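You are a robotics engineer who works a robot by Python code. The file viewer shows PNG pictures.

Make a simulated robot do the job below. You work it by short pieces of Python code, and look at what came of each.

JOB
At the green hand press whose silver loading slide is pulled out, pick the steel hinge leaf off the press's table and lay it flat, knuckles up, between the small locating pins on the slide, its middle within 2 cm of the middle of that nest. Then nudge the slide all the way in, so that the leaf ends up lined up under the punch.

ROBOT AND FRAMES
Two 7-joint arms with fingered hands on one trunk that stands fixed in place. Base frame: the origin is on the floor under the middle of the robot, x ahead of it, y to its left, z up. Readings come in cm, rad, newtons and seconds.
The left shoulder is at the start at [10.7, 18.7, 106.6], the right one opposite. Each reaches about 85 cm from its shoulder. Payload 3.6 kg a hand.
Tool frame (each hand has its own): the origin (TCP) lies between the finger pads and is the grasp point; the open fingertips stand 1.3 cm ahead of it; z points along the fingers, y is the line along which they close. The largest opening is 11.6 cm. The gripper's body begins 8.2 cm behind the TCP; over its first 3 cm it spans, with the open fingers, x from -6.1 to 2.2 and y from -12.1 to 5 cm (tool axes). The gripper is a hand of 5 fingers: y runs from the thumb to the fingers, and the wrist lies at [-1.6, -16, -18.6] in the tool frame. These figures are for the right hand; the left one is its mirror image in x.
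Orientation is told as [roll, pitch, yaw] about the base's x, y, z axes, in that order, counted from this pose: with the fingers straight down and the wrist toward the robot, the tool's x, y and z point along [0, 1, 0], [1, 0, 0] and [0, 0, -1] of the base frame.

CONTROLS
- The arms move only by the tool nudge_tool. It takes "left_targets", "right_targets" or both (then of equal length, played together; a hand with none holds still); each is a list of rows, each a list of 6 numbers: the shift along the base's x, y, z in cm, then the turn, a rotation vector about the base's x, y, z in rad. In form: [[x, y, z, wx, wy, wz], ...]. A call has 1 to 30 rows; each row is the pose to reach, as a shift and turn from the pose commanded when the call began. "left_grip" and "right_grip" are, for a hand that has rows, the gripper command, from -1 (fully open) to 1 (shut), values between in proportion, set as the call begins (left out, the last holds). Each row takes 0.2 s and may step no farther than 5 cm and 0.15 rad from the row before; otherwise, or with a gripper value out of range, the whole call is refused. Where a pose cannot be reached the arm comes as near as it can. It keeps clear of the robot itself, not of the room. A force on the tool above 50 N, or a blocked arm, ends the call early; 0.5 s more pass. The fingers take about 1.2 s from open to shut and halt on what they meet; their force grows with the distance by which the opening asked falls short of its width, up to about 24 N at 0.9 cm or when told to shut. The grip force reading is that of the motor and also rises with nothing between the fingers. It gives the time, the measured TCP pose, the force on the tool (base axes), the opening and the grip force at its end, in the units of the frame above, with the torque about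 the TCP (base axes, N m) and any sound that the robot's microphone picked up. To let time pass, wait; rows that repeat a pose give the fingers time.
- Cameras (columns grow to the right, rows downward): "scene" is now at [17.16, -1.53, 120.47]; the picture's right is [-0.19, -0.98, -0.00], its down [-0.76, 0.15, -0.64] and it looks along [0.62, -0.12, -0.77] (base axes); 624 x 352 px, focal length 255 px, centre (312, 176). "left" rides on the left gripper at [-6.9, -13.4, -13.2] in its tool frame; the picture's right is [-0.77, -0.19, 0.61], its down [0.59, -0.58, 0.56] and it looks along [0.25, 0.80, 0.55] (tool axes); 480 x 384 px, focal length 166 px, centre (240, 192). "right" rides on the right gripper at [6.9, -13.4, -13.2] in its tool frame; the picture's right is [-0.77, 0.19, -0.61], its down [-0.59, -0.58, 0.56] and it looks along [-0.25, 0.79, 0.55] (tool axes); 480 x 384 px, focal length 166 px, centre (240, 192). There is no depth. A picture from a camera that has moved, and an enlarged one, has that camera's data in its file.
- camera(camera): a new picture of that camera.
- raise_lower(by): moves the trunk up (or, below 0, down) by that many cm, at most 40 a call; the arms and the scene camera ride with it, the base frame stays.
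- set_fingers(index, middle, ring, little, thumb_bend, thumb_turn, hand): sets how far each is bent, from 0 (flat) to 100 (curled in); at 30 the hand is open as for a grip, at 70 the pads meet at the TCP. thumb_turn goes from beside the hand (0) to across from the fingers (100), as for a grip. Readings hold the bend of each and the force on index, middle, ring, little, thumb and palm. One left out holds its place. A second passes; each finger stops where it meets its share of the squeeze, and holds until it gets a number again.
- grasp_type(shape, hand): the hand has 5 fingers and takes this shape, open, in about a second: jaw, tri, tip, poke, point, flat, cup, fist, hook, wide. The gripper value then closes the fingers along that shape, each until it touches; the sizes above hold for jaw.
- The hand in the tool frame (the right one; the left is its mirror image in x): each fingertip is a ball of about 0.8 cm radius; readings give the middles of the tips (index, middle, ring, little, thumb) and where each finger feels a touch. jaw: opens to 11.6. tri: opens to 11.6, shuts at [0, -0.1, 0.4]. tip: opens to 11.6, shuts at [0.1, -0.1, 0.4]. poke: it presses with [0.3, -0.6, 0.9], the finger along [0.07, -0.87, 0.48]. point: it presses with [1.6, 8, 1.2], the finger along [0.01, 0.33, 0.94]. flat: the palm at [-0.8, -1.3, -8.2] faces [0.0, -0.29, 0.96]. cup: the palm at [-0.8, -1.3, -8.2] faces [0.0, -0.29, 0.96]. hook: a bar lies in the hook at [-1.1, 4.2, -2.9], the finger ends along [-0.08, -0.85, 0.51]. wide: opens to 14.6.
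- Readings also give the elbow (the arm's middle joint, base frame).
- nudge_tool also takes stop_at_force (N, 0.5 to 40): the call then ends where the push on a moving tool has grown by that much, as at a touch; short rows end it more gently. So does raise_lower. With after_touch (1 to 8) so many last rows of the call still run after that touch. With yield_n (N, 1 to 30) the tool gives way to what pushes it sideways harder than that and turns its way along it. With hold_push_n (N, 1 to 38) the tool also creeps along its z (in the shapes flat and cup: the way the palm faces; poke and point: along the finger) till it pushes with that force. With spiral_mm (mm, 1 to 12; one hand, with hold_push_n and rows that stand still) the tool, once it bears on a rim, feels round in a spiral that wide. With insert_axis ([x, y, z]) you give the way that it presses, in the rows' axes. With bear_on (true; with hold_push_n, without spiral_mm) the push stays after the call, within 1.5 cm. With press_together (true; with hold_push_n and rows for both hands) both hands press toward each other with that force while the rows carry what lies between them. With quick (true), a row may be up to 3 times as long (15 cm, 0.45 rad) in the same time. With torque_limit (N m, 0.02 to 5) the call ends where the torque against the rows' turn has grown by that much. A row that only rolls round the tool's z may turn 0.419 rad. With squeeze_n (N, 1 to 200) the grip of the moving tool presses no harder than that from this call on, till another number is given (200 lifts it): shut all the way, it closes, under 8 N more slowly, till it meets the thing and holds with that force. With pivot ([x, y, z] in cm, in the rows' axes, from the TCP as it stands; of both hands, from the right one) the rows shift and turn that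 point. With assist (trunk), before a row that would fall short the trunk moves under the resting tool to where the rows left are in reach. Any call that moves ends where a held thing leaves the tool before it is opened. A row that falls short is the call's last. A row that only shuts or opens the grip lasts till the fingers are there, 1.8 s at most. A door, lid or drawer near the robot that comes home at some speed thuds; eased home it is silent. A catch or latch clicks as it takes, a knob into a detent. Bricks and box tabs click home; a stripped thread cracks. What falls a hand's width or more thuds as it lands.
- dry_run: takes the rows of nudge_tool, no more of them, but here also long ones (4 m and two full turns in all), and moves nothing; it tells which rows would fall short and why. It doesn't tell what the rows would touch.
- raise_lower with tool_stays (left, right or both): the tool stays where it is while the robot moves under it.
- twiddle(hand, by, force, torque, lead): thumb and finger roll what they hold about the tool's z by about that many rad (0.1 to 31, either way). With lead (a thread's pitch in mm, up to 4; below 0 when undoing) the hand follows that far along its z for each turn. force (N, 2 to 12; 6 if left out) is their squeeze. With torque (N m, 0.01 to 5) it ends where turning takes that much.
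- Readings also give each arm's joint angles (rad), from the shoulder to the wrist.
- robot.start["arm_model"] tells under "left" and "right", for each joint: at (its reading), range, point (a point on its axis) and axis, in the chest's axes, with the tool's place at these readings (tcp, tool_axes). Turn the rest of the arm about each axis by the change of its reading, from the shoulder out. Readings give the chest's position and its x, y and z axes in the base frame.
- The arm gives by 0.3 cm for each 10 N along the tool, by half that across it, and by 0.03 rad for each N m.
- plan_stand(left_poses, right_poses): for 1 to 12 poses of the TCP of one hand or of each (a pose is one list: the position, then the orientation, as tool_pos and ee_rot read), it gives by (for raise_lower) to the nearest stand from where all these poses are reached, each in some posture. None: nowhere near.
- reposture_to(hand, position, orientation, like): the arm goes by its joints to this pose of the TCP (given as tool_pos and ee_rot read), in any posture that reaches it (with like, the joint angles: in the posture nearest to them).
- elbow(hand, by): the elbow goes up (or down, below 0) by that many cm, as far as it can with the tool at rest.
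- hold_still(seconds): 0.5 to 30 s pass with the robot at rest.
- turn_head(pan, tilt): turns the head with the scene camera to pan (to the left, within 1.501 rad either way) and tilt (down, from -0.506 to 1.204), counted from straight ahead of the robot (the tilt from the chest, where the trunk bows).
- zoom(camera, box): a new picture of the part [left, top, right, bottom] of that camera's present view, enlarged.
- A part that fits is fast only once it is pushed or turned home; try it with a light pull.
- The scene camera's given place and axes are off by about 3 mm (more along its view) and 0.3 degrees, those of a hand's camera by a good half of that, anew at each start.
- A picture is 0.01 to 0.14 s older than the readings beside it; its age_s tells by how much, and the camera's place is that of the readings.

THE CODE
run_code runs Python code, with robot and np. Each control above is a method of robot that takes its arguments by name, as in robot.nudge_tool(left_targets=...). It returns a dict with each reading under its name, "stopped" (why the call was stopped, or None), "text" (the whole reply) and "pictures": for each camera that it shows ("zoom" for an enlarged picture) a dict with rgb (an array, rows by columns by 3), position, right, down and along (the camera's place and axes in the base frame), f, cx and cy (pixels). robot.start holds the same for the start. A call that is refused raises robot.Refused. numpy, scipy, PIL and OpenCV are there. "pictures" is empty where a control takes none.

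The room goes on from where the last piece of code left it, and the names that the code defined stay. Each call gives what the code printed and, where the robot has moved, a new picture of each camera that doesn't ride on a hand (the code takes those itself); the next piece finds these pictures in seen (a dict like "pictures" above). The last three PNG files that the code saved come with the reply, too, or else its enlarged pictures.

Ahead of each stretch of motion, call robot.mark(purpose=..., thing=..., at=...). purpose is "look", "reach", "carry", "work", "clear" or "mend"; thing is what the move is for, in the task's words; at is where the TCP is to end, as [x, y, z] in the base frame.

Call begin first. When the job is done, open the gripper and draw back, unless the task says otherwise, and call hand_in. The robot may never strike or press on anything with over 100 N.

Request:
begin()

```text
The code runs in /workdir/runs/start0.
time: 0.0
left_tool_pos: [60.92, 5.04, 103.79]
left_ee_rot: [-0.002, -0.002, 0.002]
left_ft_force: [0.4, -0.3, -0.7]
left_torque: [0.0, 0.0, 0.0]
left_width: 11.56
left_grasp_force: 0.1
left_shape: jaw
left_bend: [30.0, 30.0, 30.0, 30.0, 30.0, 98.0]
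left_finger forces: [0.1, 0.0, 0.0, 0.1, 0.1, 0.1]
left_fingertips: [[-0.92, 6.6, 0.55], [1.01, 6.68, 0.53], [2.76, 6.58, -0.01], [4.41, 6.61, -2.03], [-0.05, -6.71, 0.32]]
left_joint angles: [1.471, 0.623, -0.44, 1.904, 0.654, -2.009, 0.922]
left_elbow: [40.51, 27.15, 102.22]
right_tool_pos: [45.64, -41.86, 98.72]
right_ee_rot: [0.0, 0.001, 0.001]
right_ft_force: [0.4, -0.2, 0.4]
right_torque: [-0.03, -0.01, 0.03]
right_width: 11.59
right_grasp_force: 0.0
right_shape: jaw
right_bend: [30.0, 30.0, 30.0, 30.0, 30.0, 98.0]
right_finger forces: [0.0, 0.0, 0.0, 0.1, 0.0, 0.0]
right_fingertips: [[0.88, 6.54, 0.51], [-1.0, 6.58, 0.47], [-2.85, 6.68, 0.01], [-4.36, 6.61, -2.02], [-0.05, -6.66, 0.43]]
right_joint angles: [-0.332, 1.415, 1.025, 2.114, 1.447, -1.258, 0.363]
right_elbow: [5.07, -50.27, 104.0]
trunk travel left (down, up): [-25.0, 51.2]
chest position: [6.44, 0.11, 105.83]
chest axes: [[0.977, 0.0005, -0.2132], [-0.0004, 1.0, 0.0004], [0.2132, -0.0003, 0.977]]
head pan, tilt: [-0.195, 0.88]
at 0 s; pictures: scene
```

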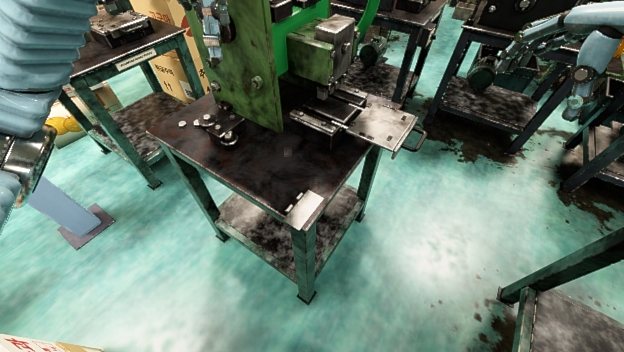

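```python
from PIL import Image
import json
print(robot.start.keys())
s=robot.start['pictures']['scene']
print({k:v for k,v in s.items() if k!='rgb'})
def save(p,name,scale=1):
    im=Image.fromarray(p['rgb'])
    if scale!=1: im=im.resize((int(im.width*scale),int(im.height*scale)),Image.LANCZOS)
    im.save(name)
z1=robot.zoom(camera='scene',box=[270,170,350,250])['pictures']['zoom']
z2=robot.zoom(camera='scene',box=[280,60,440,180])['pictures']['zoom']
for z in (z1,z2): print({k:v for k,v in z.items() if k!='rgb'}, z['rgb'].shape)
save(z1,'z1.png');save(z2,'z2.png');save(s,'s.png',2.5)
print(robot.start['arm_model'])
```

```text
dict_keys(['stopped', 'text', 'time', 'left_tool_pos', 'left_ee_rot', 'left_ft_force', 'left_torque', 'left_width', 'left_grasp_force', 'left_shape', 'left_bend', 'left_finger forces', 'left_fingertips', 'left_joint angles', 'left_elbow', 'right_tool_pos', 'right_ee_rot', 'right_ft_force', 'right_torque', 'right_width', 'right_grasp_force', 'right_shape', 'right_bend', 'right_finger forces', 'right_fingertips', 'right_joint angles', 'right_elbow', 'trunk travel left (down, up)', 'chest position', 'chest axes', 'head pan, tilt', 'pictures', 'arm_model'])
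{'position': array([ 17.16,  -1.53, 120.47]), 'right': array([-1.937e-01, -9.811e-01, -3.000e-04]), 'down': array([-0.7562,  0.1495, -0.637 ]), 'along': array([ 0.625 , -0.1231, -0.7709]), 'f': 255.2, 'cx': 312.0, 'cy': 176.0, 'age_s': 0.035}
{'position': array([ 17.16,  -1.53, 120.47]), 'right': array([-1.937e-01, -9.811e-01, -3.000e-04]), 'down': array([-0.7562,  0.1495, -0.637 ]), 'along': array([ 0.625 , -0.1231, -0.7709]), 'f': 1122.8, 'cx': 320.8, 'cy': 26.4, 'age_s': 0.035} (352, 624, 3)
{'position': array([ 17.16,  -1.53, 120.47]), 'right': array([-1.937e-01, -9.811e-01, -3.000e-04]), 'down': array([-0.7562,  0.1495, -0.637 ]), 'along': array([ 0.625 , -0.1231, -0.7709]), 'f': 748.5, 'cx': 171.2, 'cy': 340.3, 'age_s': 0.035} (352, 624, 3)
{'left': {'at': [1.47131, 0.62326, -0.44, 1.9045, 0.65485, -2.00957, 0.92084], 'range': [[-1.15192, 2.96706], [-0.40143, 2.56563], [-2.56563, 2.56563], [0.03491, 2.51327], [-2.86234, 2.86234], [-2.00713, 2.00713], [-3.00197, 3.00197]], 'point': [[1.95, 12.5, -0.01], [3.95, 18.77, 1.72], [12.79, 21.87, 1.76], [34.05, 27.22, 3.98], [35.96, 20.87, 11.01], [34.06, 6.76, 24.46], [38.83, 6.76, 21.74]], 'axis': [[0.0, -0.9555, -0.2951], [0.0988, -0.2937, 0.9508], [-0.9435, -0.3313, -0.0042], [0.244, -0.6862, -0.6853], [0.0973, 0.7204, -0.6867], [-0.3941, -0.6057, -0.6912], [-0.8687, -0.0001, 0.4954]], 'slides': [False, False, False, False, False, False, False], 'tcp': [53.67, 5.14, 9.67], 'tool_axes': [[-0.0004, 1.0, -0.0005], [0.977, 0.0005, 0.2131], [0.2131, -0.0004, -0.977]]}, 'right': {'at': [-0.33179, 1.41494, 1.02503, 2.11342, 1.44723, -1.25751, 0.36373], 'range': [[-1.15192, 2.96706], [-0.40143, 2.56563], [-2.56563, 2.56563], [0.03491, 2.51327], [-2.86234, 2.86234], [-2.00713, 2.00713], [-3.00197, 3.00197]], 'point': [[1.95, -12.41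, 0.0], [1.3, -19.19, 0.11], [-0.05, -28.37, -1.12], [-1.02, -50.35, -2.13], [6.26, -49.97, 4.21], [20.13, -43.32, 16.34], [24.91, -43.32, 13.61]], 'axis': [[-0.0002, -0.9552, 0.2959], [-0.9456, 0.0965, 0.3107], [-0.1434, -0.9808, -0.132], [-0.6567, -0.0055, 0.7542], [0.7081, 0.3396, 0.6191], [0.1765, -0.9341, 0.3104], [0.8686, -0.0005, -0.4955]], 'slides': [False, False, False, False, False, False, False], 'tcp': [39.74, -41.72, 1.54], 'tool_axes': [[-0.0003, 1.0, -0.0015], [0.9771, 0.0006, 0.213], [0.213, -0.0014, -0.9771]]}}
at 0 s; pictures: z1.png, z2.png, s.png
```

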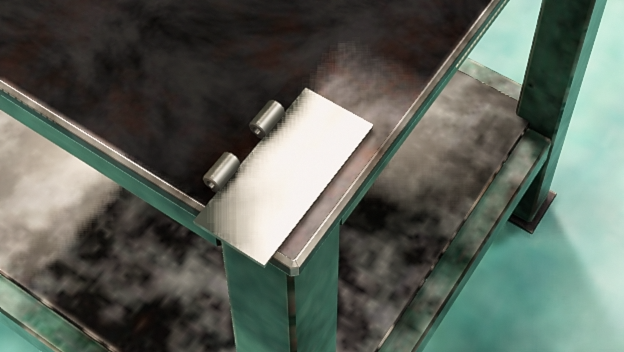

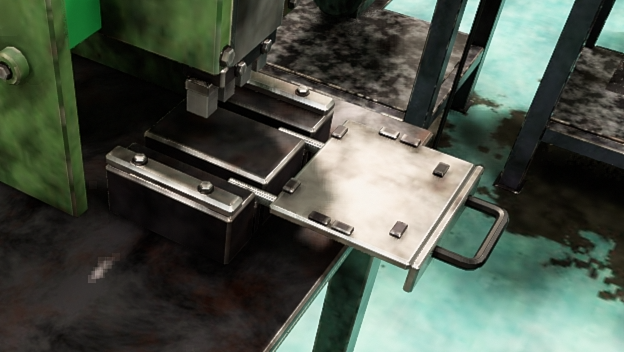

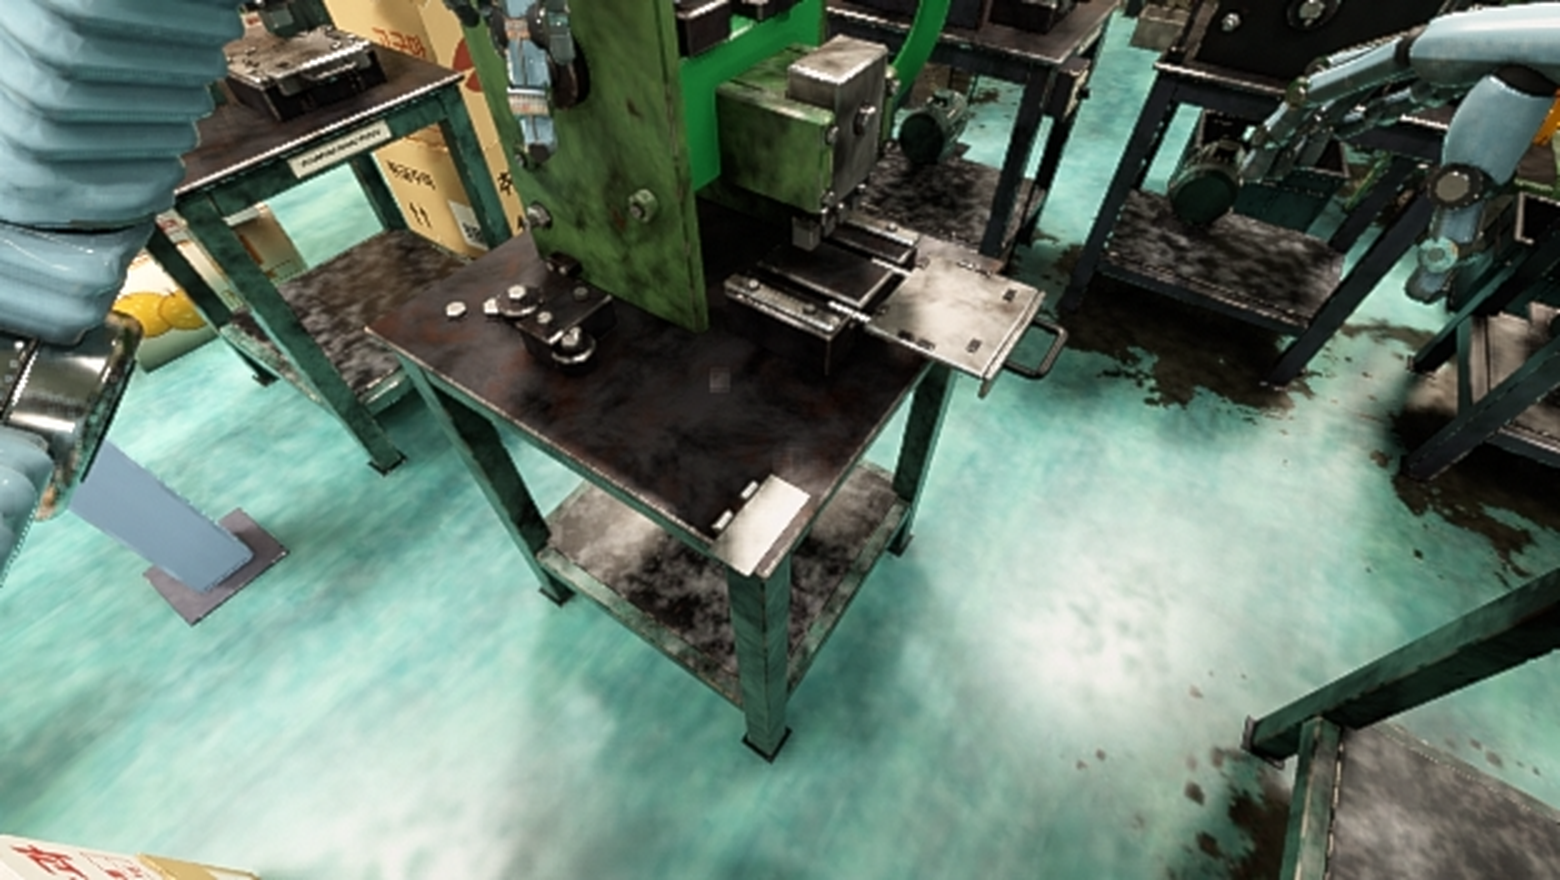

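```python
L0=robot.camera(camera='left')['pictures']['left']
R0=robot.camera(camera='right')['pictures']['right']
for z in (L0,R0): print({k:v for k,v in z.items() if k!='rgb'}, z['rgb'].shape)
save(L0,'L0.png',2.5);save(R0,'R0.png',2.5)
```

```text
{'position': array([ 47.66,  -1.71, 116.94]), 'right': array([-0.1851, -0.7691, -0.6116]), 'down': array([-0.578 ,  0.5886, -0.5652]), 'along': array([ 0.7948,  0.2489, -0.5535]), 'f': 165.7, 'cx': 240.0, 'cy': 192.0, 'age_s': 0.035} (384, 480, 3)
{'position': array([ 32.22, -34.79, 111.93]), 'right': array([ 0.1876, -0.7684,  0.6119]), 'down': array([-0.5773, -0.5902, -0.5642]), 'along': array([ 0.7947, -0.2473, -0.5543]), 'f': 165.7, 'cx': 240.0, 'cy': 192.0, 'age_s': 0.028} (384, 480, 3)
at 0 s; pictures: L0.png, R0.png
```

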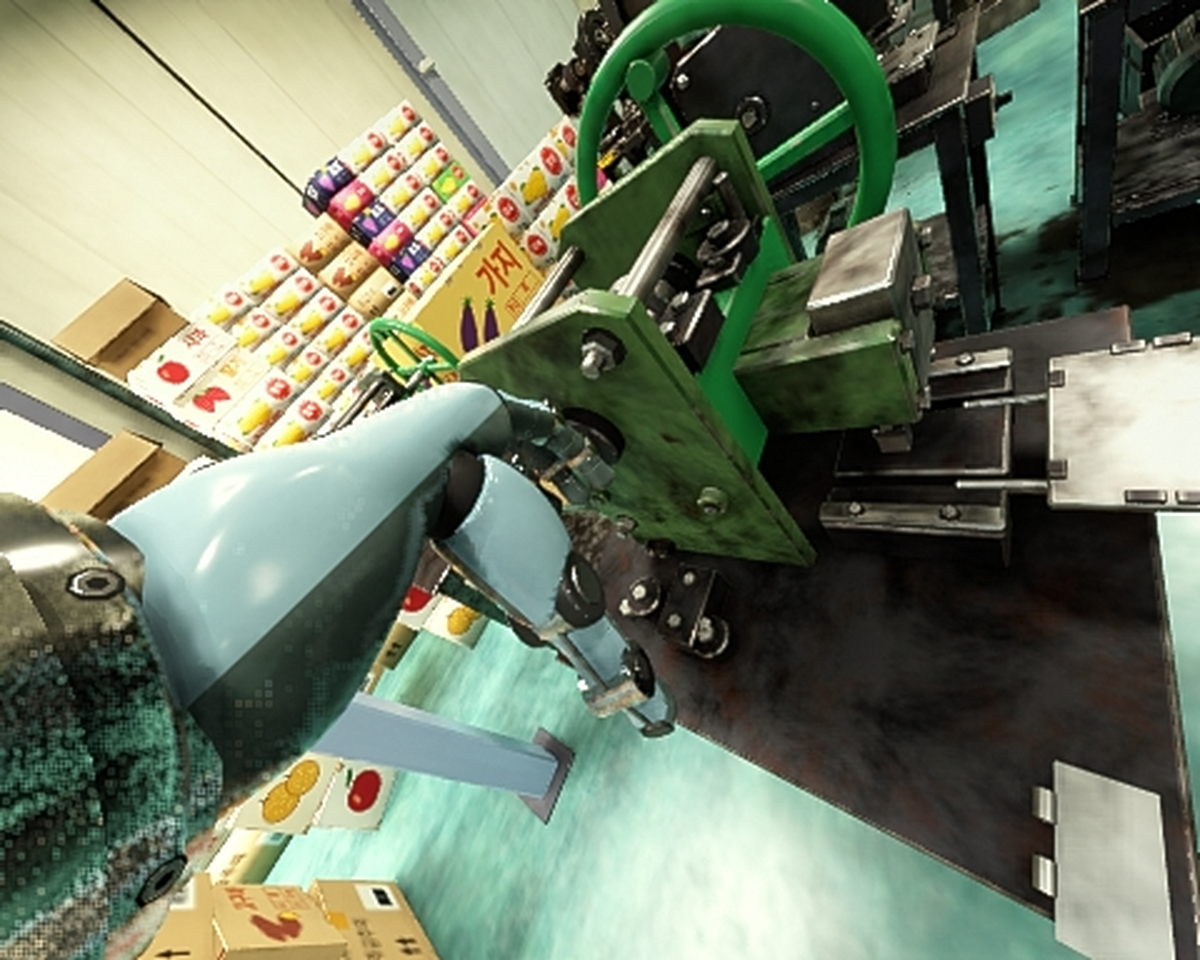

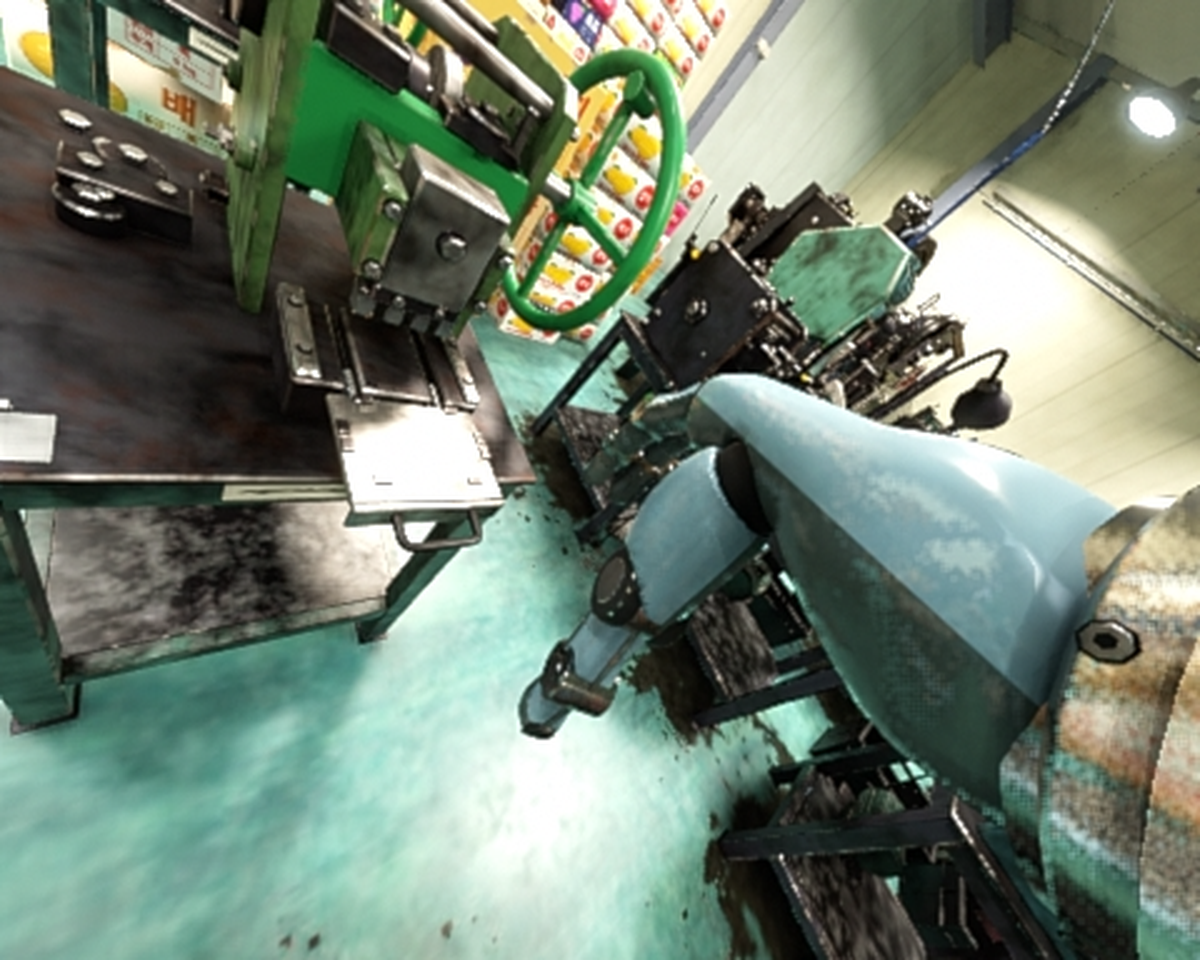

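```python
def info(z): print({k:v for k,v in z.items() if k!='rgb'}, z['rgb'].shape)
zl1=robot.zoom(camera='left',box=[380,294,480,384])['pictures']['zoom']
zl2=robot.zoom(camera='left',box=[370,120,480,220])['pictures']['zoom']
zr2=robot.zoom(camera='right',box=[115,140,215,230])['pictures']['zoom']
for z in (zl1,zl2,zr2): info(z)
save(zl1,'zl1.png',2);save(zl2,'zl2.png',2);save(zr2,'zr2.png',2)
```

```text
{'position': array([ 47.66,  -1.71, 116.94]), 'right': array([-0.1851, -0.7691, -0.6116]), 'down': array([-0.578 ,  0.5886, -0.5652]), 'along': array([ 0.7948,  0.2489, -0.5535]), 'f': 706.9, 'cx': -544.0, 'cy': -435.2, 'age_s': 0.035} (384, 480, 3)
{'position': array([ 47.66,  -1.71, 116.94]), 'right': array([-0.1851, -0.7691, -0.6116]), 'down': array([-0.578 ,  0.5886, -0.5652]), 'along': array([ 0.7948,  0.2489, -0.5535]), 'f': 636.3, 'cx': -441.6, 'cy': 276.5, 'age_s': 0.035} (384, 480, 3)
{'position': array([ 32.22, -34.79, 111.93]), 'right': array([ 0.1876, -0.7684,  0.6119]), 'down': array([-0.5773, -0.5902, -0.5642]), 'along': array([ 0.7947, -0.2473, -0.5543]), 'f': 706.9, 'cx': 560.0, 'cy': 221.9, 'age_s': 0.028} (384, 480, 3)
at 0 s; pictures: zl1.png, zl2.png, zr2.png
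```

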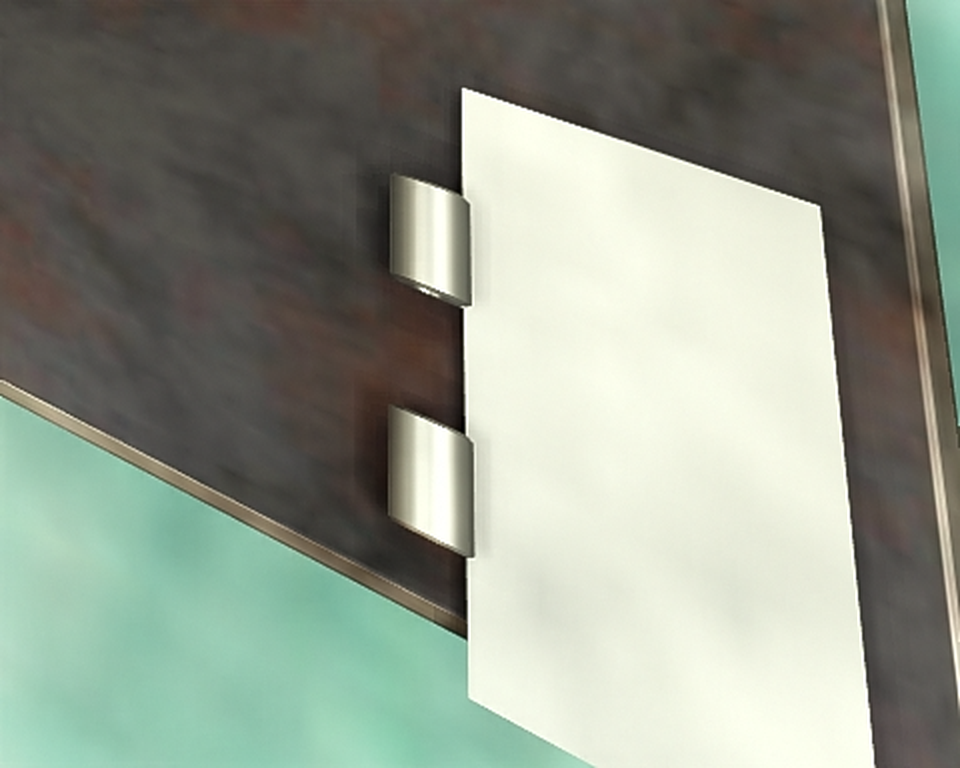

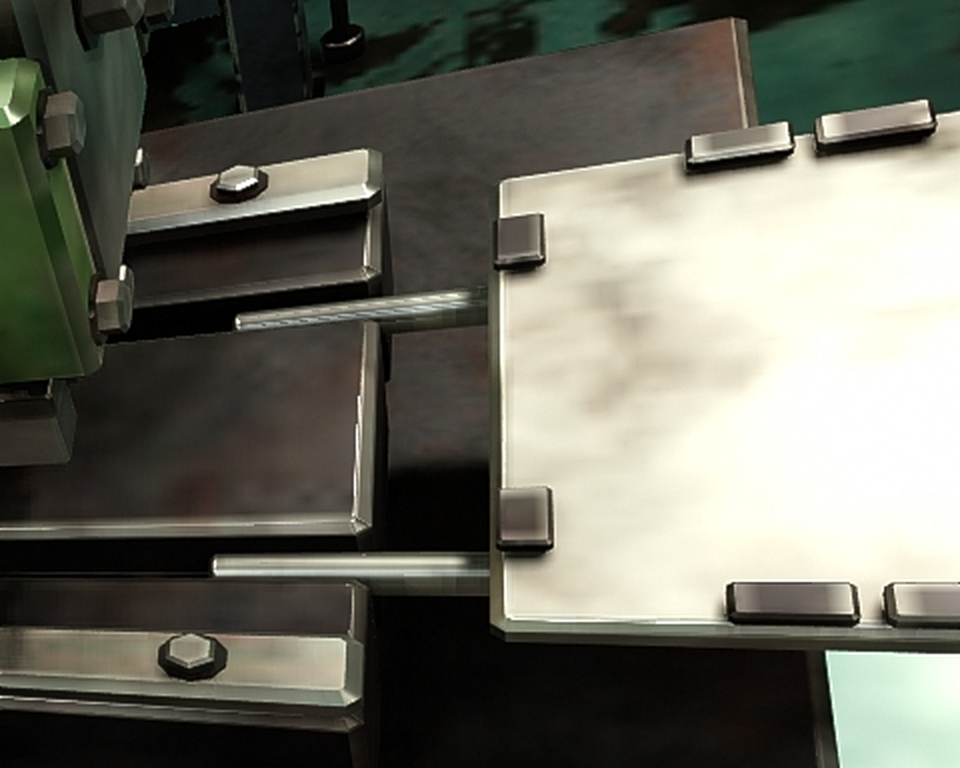

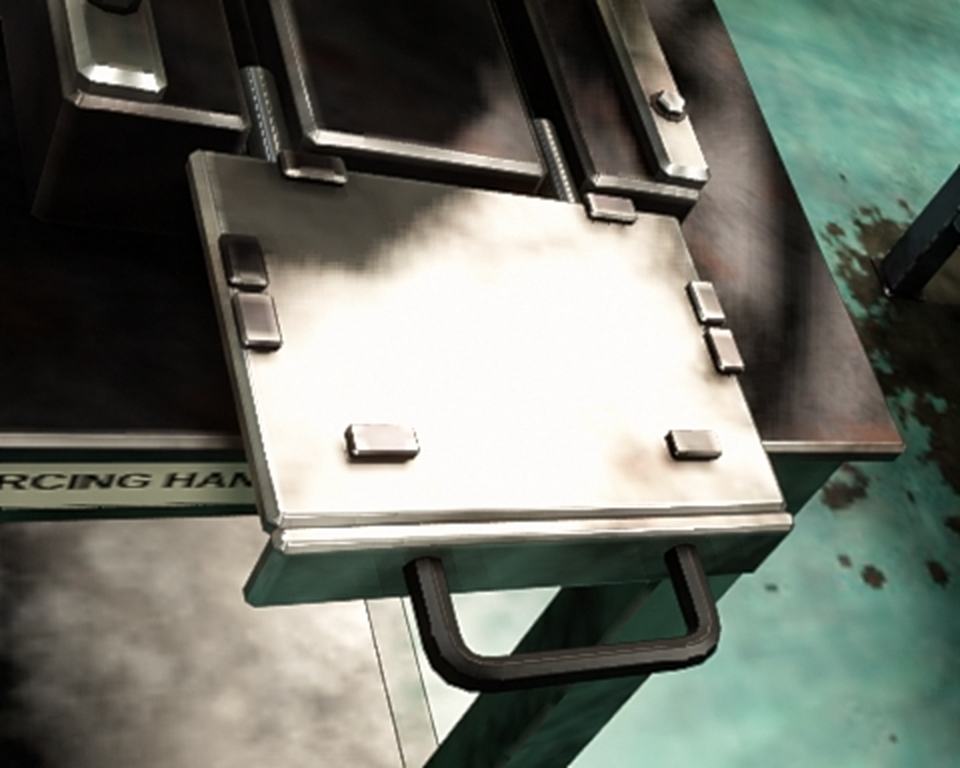

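```python
zs1=robot.zoom(camera='scene',box=[256,181,360,240])['pictures']['zoom']
zs2=robot.zoom(camera='scene',box=[334,98,438,162])['pictures']['zoom']
zr1=robot.zoom(camera='right',box=[0,140,80,204])['pictures']['zoom']
for z in (zs1,zs2,zr1): info(z)
save(zs1,'zs1.png',2);save(zs2,'zs2.png',2);save(zr1,'zr1.png',2)
```

```text
{'position': array([ 17.16,  -1.53, 120.47]), 'right': array([-1.937e-01, -9.811e-01, -3.000e-04]), 'down': array([-0.7562,  0.1495, -0.637 ]), 'along': array([ 0.625 , -0.1231, -0.7709]), 'f': 1522.4, 'cx': 335.9, 'cy': -29.8, 'age_s': 0.035} (352, 624, 3)
{'position': array([ 17.16,  -1.53, 120.47]), 'right': array([-1.937e-01, -9.811e-01, -3.000e-04]), 'down': array([-0.7562,  0.1495, -0.637 ]), 'along': array([ 0.625 , -0.1231, -0.7709]), 'f': 1403.5, 'cx': -95.0, 'cy': 429.0, 'age_s': 0.035} (352, 624, 3)
{'position': array([ 32.22, -34.79, 111.93]), 'right': array([ 0.1876, -0.7684,  0.6119]), 'down': array([-0.5773, -0.5902, -0.5642]), 'along': array([ 0.7947, -0.2473, -0.5543]), 'f': 994.1, 'cx': 1440.0, 'cy': 312.0, 'age_s': 0.028} (384, 480, 3)
at 0 s; pictures: zs1.png, zs2.png, zr1.png
```

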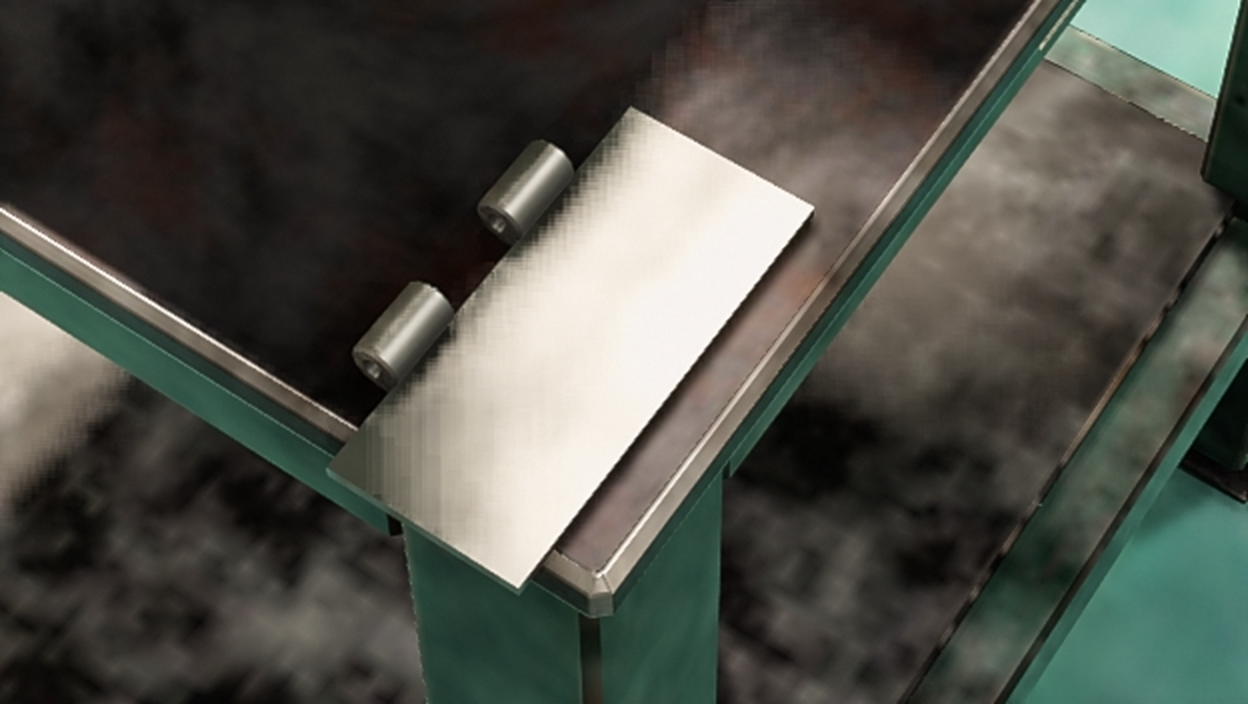

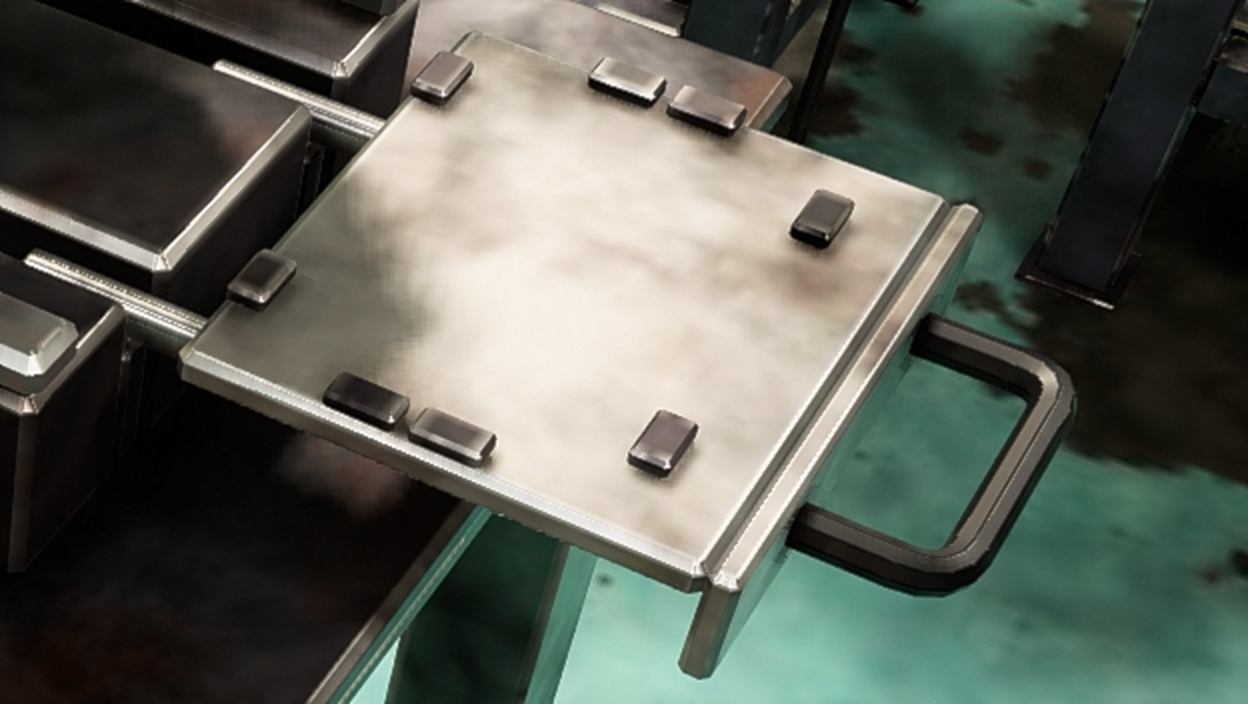

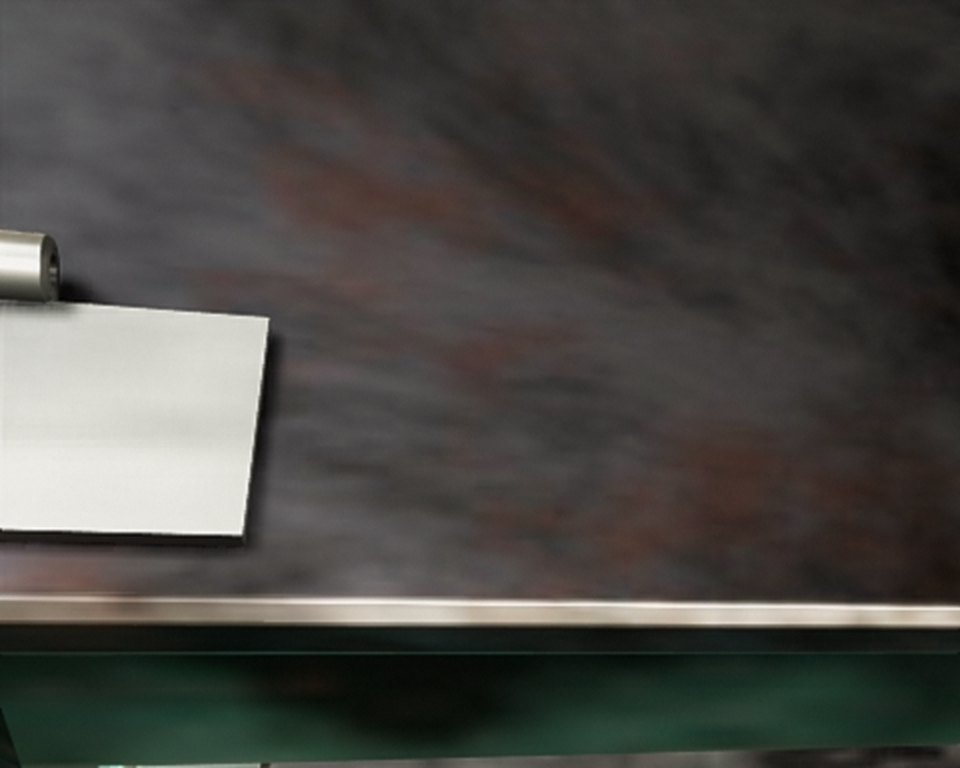

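```python
np.set_printoptions(precision=2,suppress=True)
def ray(p,u,v,s=2):
    d=np.array(p['along'])+np.array(p['right'])*(u/s-p['cx'])/p['f']+np.array(p['down'])*(v/s-p['cy'])/p['f']
    return np.array(p['position'],float),d/np.linalg.norm(d)
def tri(*obs):
    A=np.zeros((3,3));b=np.zeros(3);rs=[ray(*o) for o in obs]
    for o,d in rs:
        M=np.eye(3)-np.outer(d,d);A+=M;b+=M@o
    x=np.linalg.solve(A,b)
    return x,np.array([np.linalg.norm(np.cross(x-o,d)) for o,d in rs])
def onz(p,u,v,z,s=2):
    o,d=ray(p,u,v,s);return o+d*(z-o[2])/d[2]
def proj(p,X):
    d=np.array(X)-p['position'];w=d@p['along']
    return np.array([p['cx']+p['f']*(d@p['right'])/w,p['cy']+p['f']*(d@p['down'])/w])
print('A',*tri((zs1,632,106),(zl1,462,88),(zr1,269,318)))
print('B',*tri((zs1,815,209),(zl1,820,206),(zr1,243,536)))
print('D',*tri((zs1,327,470),(zl1,469,697)))
P={}
P[1]=tri((zs2,443,72),(zl2,521,237),(zr2,611,205))
P[2]=tri((zs2,262,273),(zl2,526,513),(zr2,314,164))
P[3]=tri((zs2,627,76),(zl2,740,140),(zr2,706,299))
P[4]=tri((zs2,707,105),(zl2,875,118),(zr2,725,347))
P[5]=tri((zs2,366,394),(zl2,793,598),(zr2,244,258))
P[6]=tri((zs2,453,431),(zr2,257,317))
P[7]=tri((zs2,823,212),(zr2,694,441))
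P[8]=tri((zs2,663,437),(zr2,382,438))
for k in P: print(k,*P[k])
print('slide corners')
print(*tri((zs2,190,349),(zl2,508,619),(zr2,203,153)))
print(*tri((zs2,474,33),(zl2,507,182),(zr2,675,217)))
print(*tri((zs2,699,561),(zr2,280,512)))
print(*tri((zs2,941,197),(zr2,779,505)))
print('handle',*tri((zs2,945,570),(zr2,478,665)),*tri((zs2,1052,380),(zr2,703,640)))
print('handle root',*tri((zs2,800,522),(zr2,423,568)),*tri((zs2,925,333),(zr2,683,553)))
print('front plate',*tri((zs2,724,580),(zr2,283,538)),*tri((zs2,966,208),(zr2,787,519)),*tri((zs2,697,676),(zr2,253,605)))
print('table far corner',*tri((zs2,783,80),(zl2,735,20),(zr2,897,443)))
```

```text
A [53.06 -7.47 71.07] [0.33 0.36 0.36]
B [ 50.01 -10.54  70.96] [0.32 0.36 0.35]
D [46.41 -0.54 70.45] [0.2 0.2]
1 [ 73.56 -28.53  78.2 ] [0.47 0.35 0.31]
2 [ 66.82 -21.77  78.17] [0.41 0.34 0.33]
3 [ 72.57 -33.07  78.14] [0.48 0.35 0.33]
4 [ 71.12 -34.62  78.1 ] [0.47 0.35 0.33]
5 [ 62.31 -22.85  78.1 ] [0.41 0.35 0.35]
6 [ 59.96 -24.39  78.85] [0.11 0.11]
7 [ 65.36 -35.43  79.04] [0.12 0.12]
8 [ 58.87 -28.83  78.87] [0.1 0.1]
slide corners
[ 65.08 -19.58  77.65] [0.41 0.34 0.3 ]
[ 75.72 -30.27  77.7 ] [0.42 0.31 0.25]
[ 55.51 -28.37  78.46] [0.06 0.06]
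[ 65.78 -38.8   78.56] [0.2 0.2]
handle [ 55.61 -34.45  77.07] [0.05 0.05] [ 60.11 -39.09  77.71] [0.12 0.12]
handle root [ 57.19 -31.73  77.37] [0.09 0.09] [ 62.61 -37.21  77.44] [0.04 0.04]
front plate [ 55.09 -28.82  78.21] [0.06 0.06] [ 65.42 -39.26  78.52] [0.13 0.13] [ 55.01 -28.97  75.23] [0.11 0.11]
table far corner [ 81.13 -43.04  70.79] [0.54 0.38 0.4 ]
at 0 s; pictures: none, as the robot has not moved
```

```python
from scipy.optimize import least_squares
from scipy.spatial.transform import Rotation as Rot
for z in (zs1,zs2): z['cam']=0
for z in (zl1,zl2): z['cam']=1
for z in (zr1,zr2): z['cam']=2
obs={
'A':[(zs1,632,106),(zl1,462,88),(zr1,269,318)],
'B':[(zs1,815,209),(zl1,820,206),(zr1,243,536)],
'D':[(zs1,327,470),(zl1,469,697)],
'C':[(zs1,519,588)],
'P1':[(zs2,443,72),(zl2,521,237),(zr2,611,205)],
'P2':[(zs2,262,273),(zl2,526,513),(zr2,314,164)],
'P3':[(zs2,627,76),(zl2,740,140),(zr2,706,299)],
'P4':[(zs2,707,105),(zl2,875,118),(zr2,725,347)],
'P5':[(zs2,366,394),(zl2,793,598),(zr2,244,258)],
'P6':[(zs2,453,431),(zr2,257,317)],
'P7':[(zs2,823,212),(zr2,694,441)],
'P8':[(zs2,663,437),(zr2,382,438)],
'S1':[(zs2,190,349),(zl2,508,619),(zr2,203,153)],
'S2':[(zs2,474,33),(zl2,507,182),(zr2,675,217)],
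'S3':[(zs2,699,561),(zr2,280,512)],
'S4':[(zs2,941,197),(zr2,779,505)],
'T':[(zs2,783,80),(zl2,735,20),(zr2,897,443)],
}
groups=[['A','B','C','D'],['P%d'%i for i in range(1,9)],['S1','S2','S3','S4']]
names=list(obs)
def adj(p,c):
    q=dict(p);R=Rot.from_rotvec(c[3:]).as_matrix()
    q['position']=p['position']+c[:3]
    for k in('right','down','along'): q[k]=R@p[k]
    return q
X0=np.array([tri(*obs[n])[0] if len(obs[n])>1 else onz(*obs[n][0],70.8) for n in names])
def res(x):
    cams=x[:18].reshape(3,6);X=dict(zip(names,x[18:].reshape(-1,3)));r=[]
    for n in names:
        for p,u,v in obs[n]:
            r+=list((proj(adj(p,cams[p['cam']]),X[n])*2-[u,v])/2.0)
    for g in groups:
        zz=np.array([X[n][2] for n in g]);r+=list((zz-zz.mean())/0.03)
    for i,(sp,sr) in enumerate([(0.3,0.3),(0.18,0.18),(0.18,0.18)]):
        t=cams[i,:3].copy()
        if i==0: a=zs1['along']; t=t-a*(t@a)*0.5
        r+=list(t/sp)+list(cams[i,3:]/np.radians(sr))
    return np.array(r)
sol=least_squares(res,np.r_[np.zeros(18),X0.ravel()])
cams=sol.x[:18].reshape(3,6);X=dict(zip(names,sol.x[18:].reshape(-1,3)))
print(sol.cost);print(np.c_[cams[:,:3],np.degrees(cams[:,3:])])
for n in names: print(n,X[n])
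uu=(X['S2']-X['S1']+X['S4']-X['S3']);uu[2]=0;uu/=np.linalg.norm(uu);vv=np.array([-uu[1],uu[0],0])
print('u',uu,np.degrees(np.arctan2(uu[1],uu[0])),'v from sides',np.degrees(np.arctan2(*(X['S1']-X['S3']+X['S2']-X['S4'])[1::-1])))
def uv(p): return np.array([p@uu,p@vv,p[2]])
for n in names: print(n,uv(X[n]))
zs1a=adj(zs1,cams[0]);zl1a=adj(zl1,cams[1]);zr1a=adj(zr1,cams[2])
zt=X['A'][2]-0.3
print('table edges')
for p,u,v in [(zs1a,598,574),(zs1a,1030,0),(zs1a,860,225),(zs1a,0,201),(zs1a,340,420),(zs1a,613,595),(zs1a,1052,0),(zs1a,0,222),(zl1a,878,0),(zl1a,950,640),(zl1a,905,0),(zl1a,0,378),(zl1a,0,396),(zl1a,465,640),(zr1a,100,596),(zr1a,900,604),(zr1a,100,618)]:
    print((u,v),uv(onz(p,u,v,zt)))
print('knuckles')
for p,u,v in [(zs1a,497,222),(zs1a,371,366),(zl1a,431,291),(zr1a,53,268)]:
    print((u,v),uv(onz(p,u,v,zt+0.5)))
print(uv(tri((zs1a,497,222),(zl1a,431,291))[0]))
```

```text
10.237949942372584
[[ 0.06  0.24 -0.29  0.13  0.05  0.16]
 [-0.16 -0.03  0.1   0.06  0.16 -0.02]
 [ 0.18 -0.06 -0.04 -0.09 -0.06 -0.11]]
A [53.14 -7.33 70.69]
B [ 50.05 -10.43  70.68]
D [46.12 -0.32 70.68]
C [43.05 -3.41 70.68]
P1 [ 73.77 -28.53  77.84]
P2 [ 66.98 -21.74  77.84]
P3 [ 72.73 -33.08  77.84]
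P4 [ 71.24 -34.61  77.83]
P5 [ 62.42 -22.8   77.83]
P6 [ 60.87 -24.3   77.84]
P7 [ 66.59 -35.65  77.83]
P8 [ 59.78 -28.84  77.83]
S1 [ 65.22 -19.52  77.35]
S2 [ 75.91 -30.28  77.36]
S3 [ 56.37 -28.38  77.36]
S4 [ 67.07 -39.11  77.35]
T [ 81.32 -43.08  70.45]
u [ 0.71 -0.71  0.  ] -45.134227886484155 v from sides 44.9971353357712
A [42.68 32.49 70.69]
B [42.7  28.12 70.68]
D [32.76 32.46 70.68]
C [32.78 28.11 70.68]
P1 [72.27 32.16 77.84]
P2 [62.66 32.14 77.84]
P3 [74.75 28.21 77.84]
P4 [74.79 26.08 77.83]
P5 [60.19 28.16 77.83]
P6 [60.16 26.   77.84]
P7 [72.25 22.05 77.83]
P8 [62.61 22.02 77.83]
S1 [59.84 32.45 77.35]
S2 [75.01 32.44 77.36]
S3 [59.88 19.93 77.36]
S4 [75.03 19.94 77.35]
T [87.9  27.25 70.45]
table edges
(598, 574) [33.92 27.19 70.39]
(1030, 0) [49.81 27.32 70.39]
(860, 225) [43.03 27.28 70.39]
(0, 201) [33.98 41.69 70.39]
(340, 420) [33.83 33.03 70.39]
(613, 595) [33.73 26.72 70.39]
(1052, 0) [50.06 26.94 70.39]
(0, 222) [33.61 41.35 70.39]
(878, 0) [46.66 27.2  70.39]
(950, 640) [36.91 27.2  70.39]
(905, 0) [46.79 26.89 70.39]
(0, 378) [33.85 39.28 70.39]
(0, 396) [33.53 39.25 70.39]
(465, 640) [33.55 32.5  70.39]
(100, 596) [41.45 27.14 70.39]
(900, 604) [49.89 27.19 70.39]
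(100, 618) [41.48 26.75 70.39]
knuckles
(497, 222) [38.83 33.01 70.89]
(371, 366) [34.87 33.05 70.89]
(431, 291) [38.8  32.92 70.89]
(53, 268) [40.62 33.   70.89]
[38.77 32.94 71.03]
at 0 s; pictures: none, as the robot has not moved
```

```python
S0=adj(robot.start['pictures']['scene'],cams[0]);L0a=adj(L0,cams[1]);R0a=adj(R0,cams[2])
def xyz(u,v,z): return uu*u+vv*v+np.array([0,0,z])
for n,o in {'ram near front top':[(S0,836,82,2.5),(L0a,890,285,2.5),(R0a,412,145,2.5)],'ram far front top':[(S0,887,45,2.5),(L0a,905,210,2.5),(R0a,510,218,2.5)],
  'side plate foot':[(S0,703,331,2.5),(L0a,810,565,2.5),(R0a,250,310,2.5)]}.items():
    x,e=tri(*o);print(n,uv(x),e)
zs3=adj(robot.zoom(camera='scene',box=[280,60,384,130])['pictures']['zoom'],cams[0])
zr3=adj(robot.zoom(camera='right',box=[105,85,205,165])['pictures']['zoom'],cams[2])
save(zs3,'zs3.png',2);save(zr3,'zr3.png',2)
Rb=np.array([[0,1,0],[1,0,0],[0,0,-1.]]).T
def Rtool(rpy): return Rot.from_euler('xyz',rpy).as_matrix()@Rb
def rpy_of(R): return Rot.from_matrix(R@Rb.T).as_euler('xyz')
yaw=np.arctan2(vv[1],vv[0])
def Rpress(tilt,dyaw=0,roll=0): # tilt>0 : thumb side down
    return Rot.from_rotvec(uu*tilt).as_matrix()@Rot.from_rotvec(vv*roll).as_matrix()@Rtool([0,0,yaw+dyaw])
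Rg=Rpress(0.125);print(Rg, rpy_of(Rg))
st=robot.start
p0=np.array(st['right_tool_pos']);Rc=Rtool(st['right_ee_rot'])
def row(p,R,p0=p0,Rc=Rc): return list(p-p0)+list(Rot.from_matrix(R@Rc.T).as_rotvec())
rows=[row(xyz(37.7,30.3,80),Rg),row(xyz(37.7,30.3,71.3),Rg),row(xyz(37.7,28.3,71.3),Rg),row(xyz(39,27.5,83),Rg),row(xyz(67.4,27.1,83),Rpress(0)),row(xyz(67.4,27.1,78.5),Rpress(0)),row(xyz(67.4,27.1,84),Rpress(0)),row(xyz(67.4,7,83),Rpress(0.3)),row(xyz(67.4,7,75),Rpress(0.3)),row(xyz(67.4,24,75),Rpress(0.3))]
print(robot.dry_run(right_targets=rows)['text'])
```

```text
ram near front top [61.27 38.82 99.17] [0.5  0.2  0.48]
ram far front top [71.54 39.47 98.2 ] [0.2  0.33 0.14]
side plate foot [55.35 51.28 70.4 ] [0.26 0.49 0.25]
[[-0.71  0.7   0.09]
 [ 0.71  0.7   0.09]
 [ 0.    0.12 -0.99]] [ 0.   -0.12  0.78]
every row is in reach
right fingertips at the last pose, as now bent (base frame): [[68.4, -25.5, 76.5], [69.8, -26.9, 76.5], [71.0, -28.3, 77.0], [71.7, -29.8, 78.9], [60.1, -35.2, 72.7]]
at 0 s; pictures: scene, zs3.png, zr3.png
```

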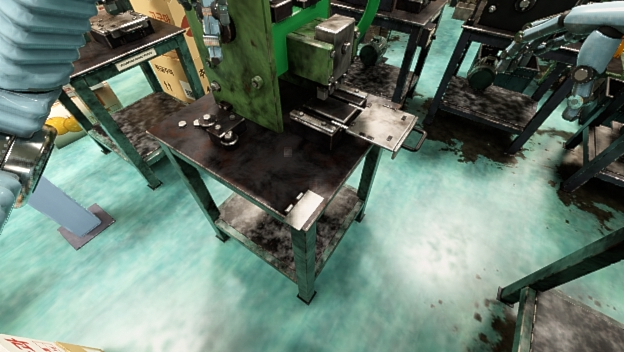

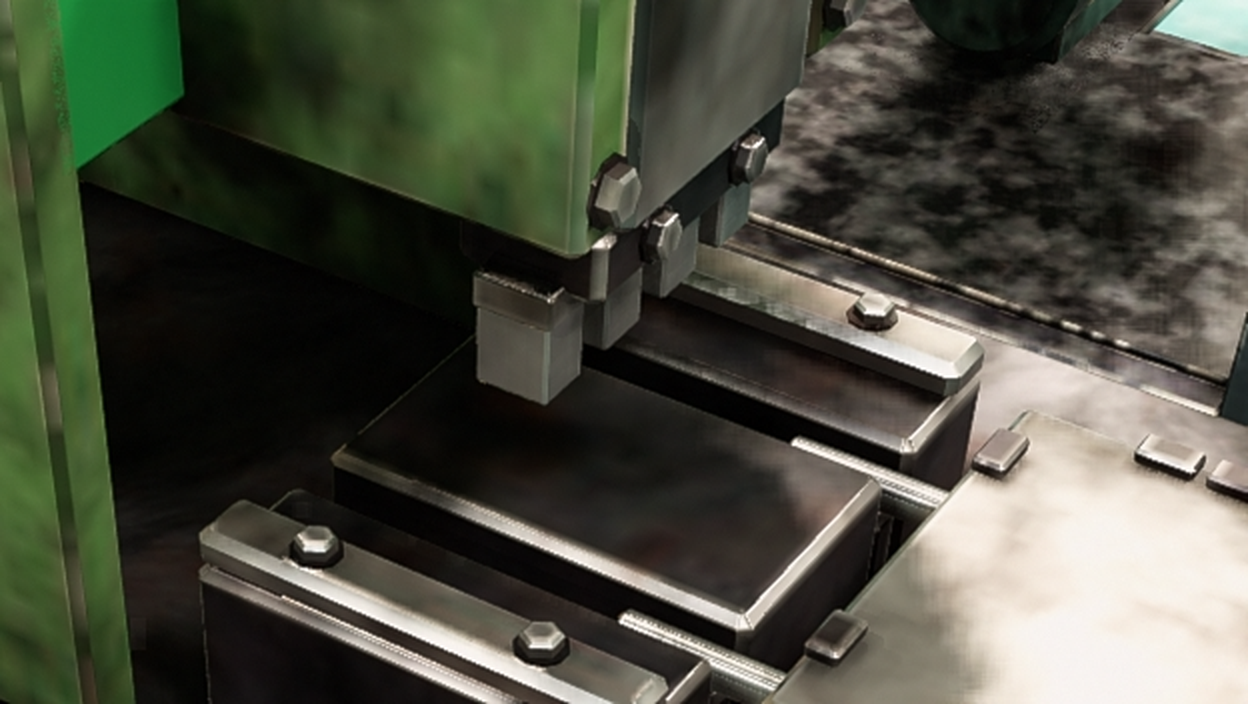

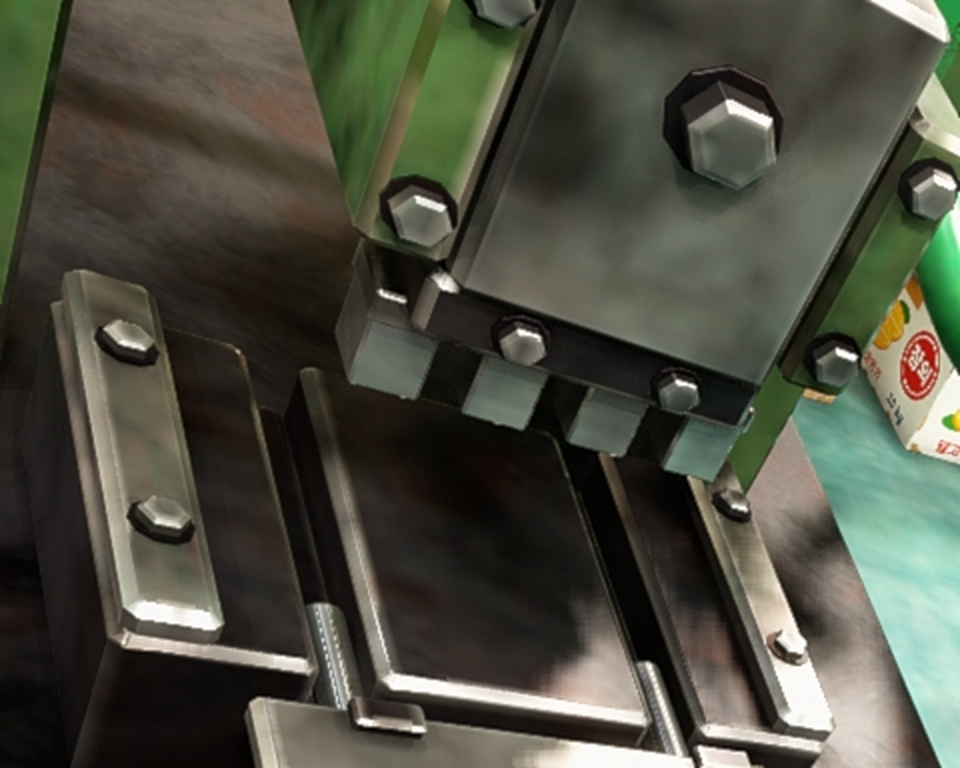

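```python
for n,o in {'punch1 near front':[(zs3,546,405),(zr3,349,381)],'punch1 far front':[(zs3,580,370),(zr3,416,398)],'punch1 near back':[(zs3,479,381),(zr3,336,335)],
 'punch4 near front':[(zs3,717,246),(zr3,662,468)],'die front near':[(zs3,745,612),(zr3,388,675)],'die back near':[(zs3,342,449),(zr3,310,370)],'bolt':[(zs3,624,196),(zr3,422,217)]}.items():
    x,e=tri(*o);print(n,uv(x),e)
zs2a=adj(zs2,cams[0]);zr2a=adj(zr2,cams[2])
for n,o in {'handle near corner':[(zs2a,945,570),(zr2a,478,665)],'handle far corner':[(zs2a,1052,380),(zr2a,703,640)],'root near':[(zs2a,800,525),(zr2a,423,570)],'root far':[(zs2a,925,335),(zr2a,683,555)],'plate top':[(zs2a,724,580),(zr2a,283,538)],'plate bottom':[(zs2a,697,676),(zr2a,253,605)]}.items():
    x,e=tri(*o);print(n,uv(x),e)
for zz in (75.5,76,76.5): print(zz,uv(onz(zs2a,1010,470,zz)),uv(onz(zr2a,590,668,zz)))
```

```text
punch1 near front [62.1  40.81 81.65] [0. 0.]
punch1 far front [63.81 40.84 81.71] [0.03 0.03]
punch1 near back [62.14 42.9  81.55] [0.01 0.01]
punch4 near front [71.07 40.91 81.63] [0.04 0.04]
die front near [63.59 35.19 76.39] [0.1 0.1]
die back near [63.63 48.47 76.32] [0.11 0.11]
bolt [61.63 38.64 88.38] [0.01 0.01]
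handle near corner [64.41 15.65 75.88] [0.13 0.13]
handle far corner [71.16 15.6  76.42] [0.03 0.03]
root near [63.57 18.73 76.13] [0.01 0.01]
root far [71.62 18.75 76.08] [0.06 0.06]
plate top [59.88 19.3  77.15] [0.03 0.03]
plate bottom [59.93 19.13 74.09] [0.03 0.03]
75.5 [68.76 15.48 75.5 ] [67.84 15.48 75.5 ]
76 [68.14 15.43 76.  ] [67.56 15.25 76.  ]
76.5 [67.51 15.39 76.5 ] [67.28 15.01 76.5 ]
at 0 s; pictures: none, as the robot has not moved
```

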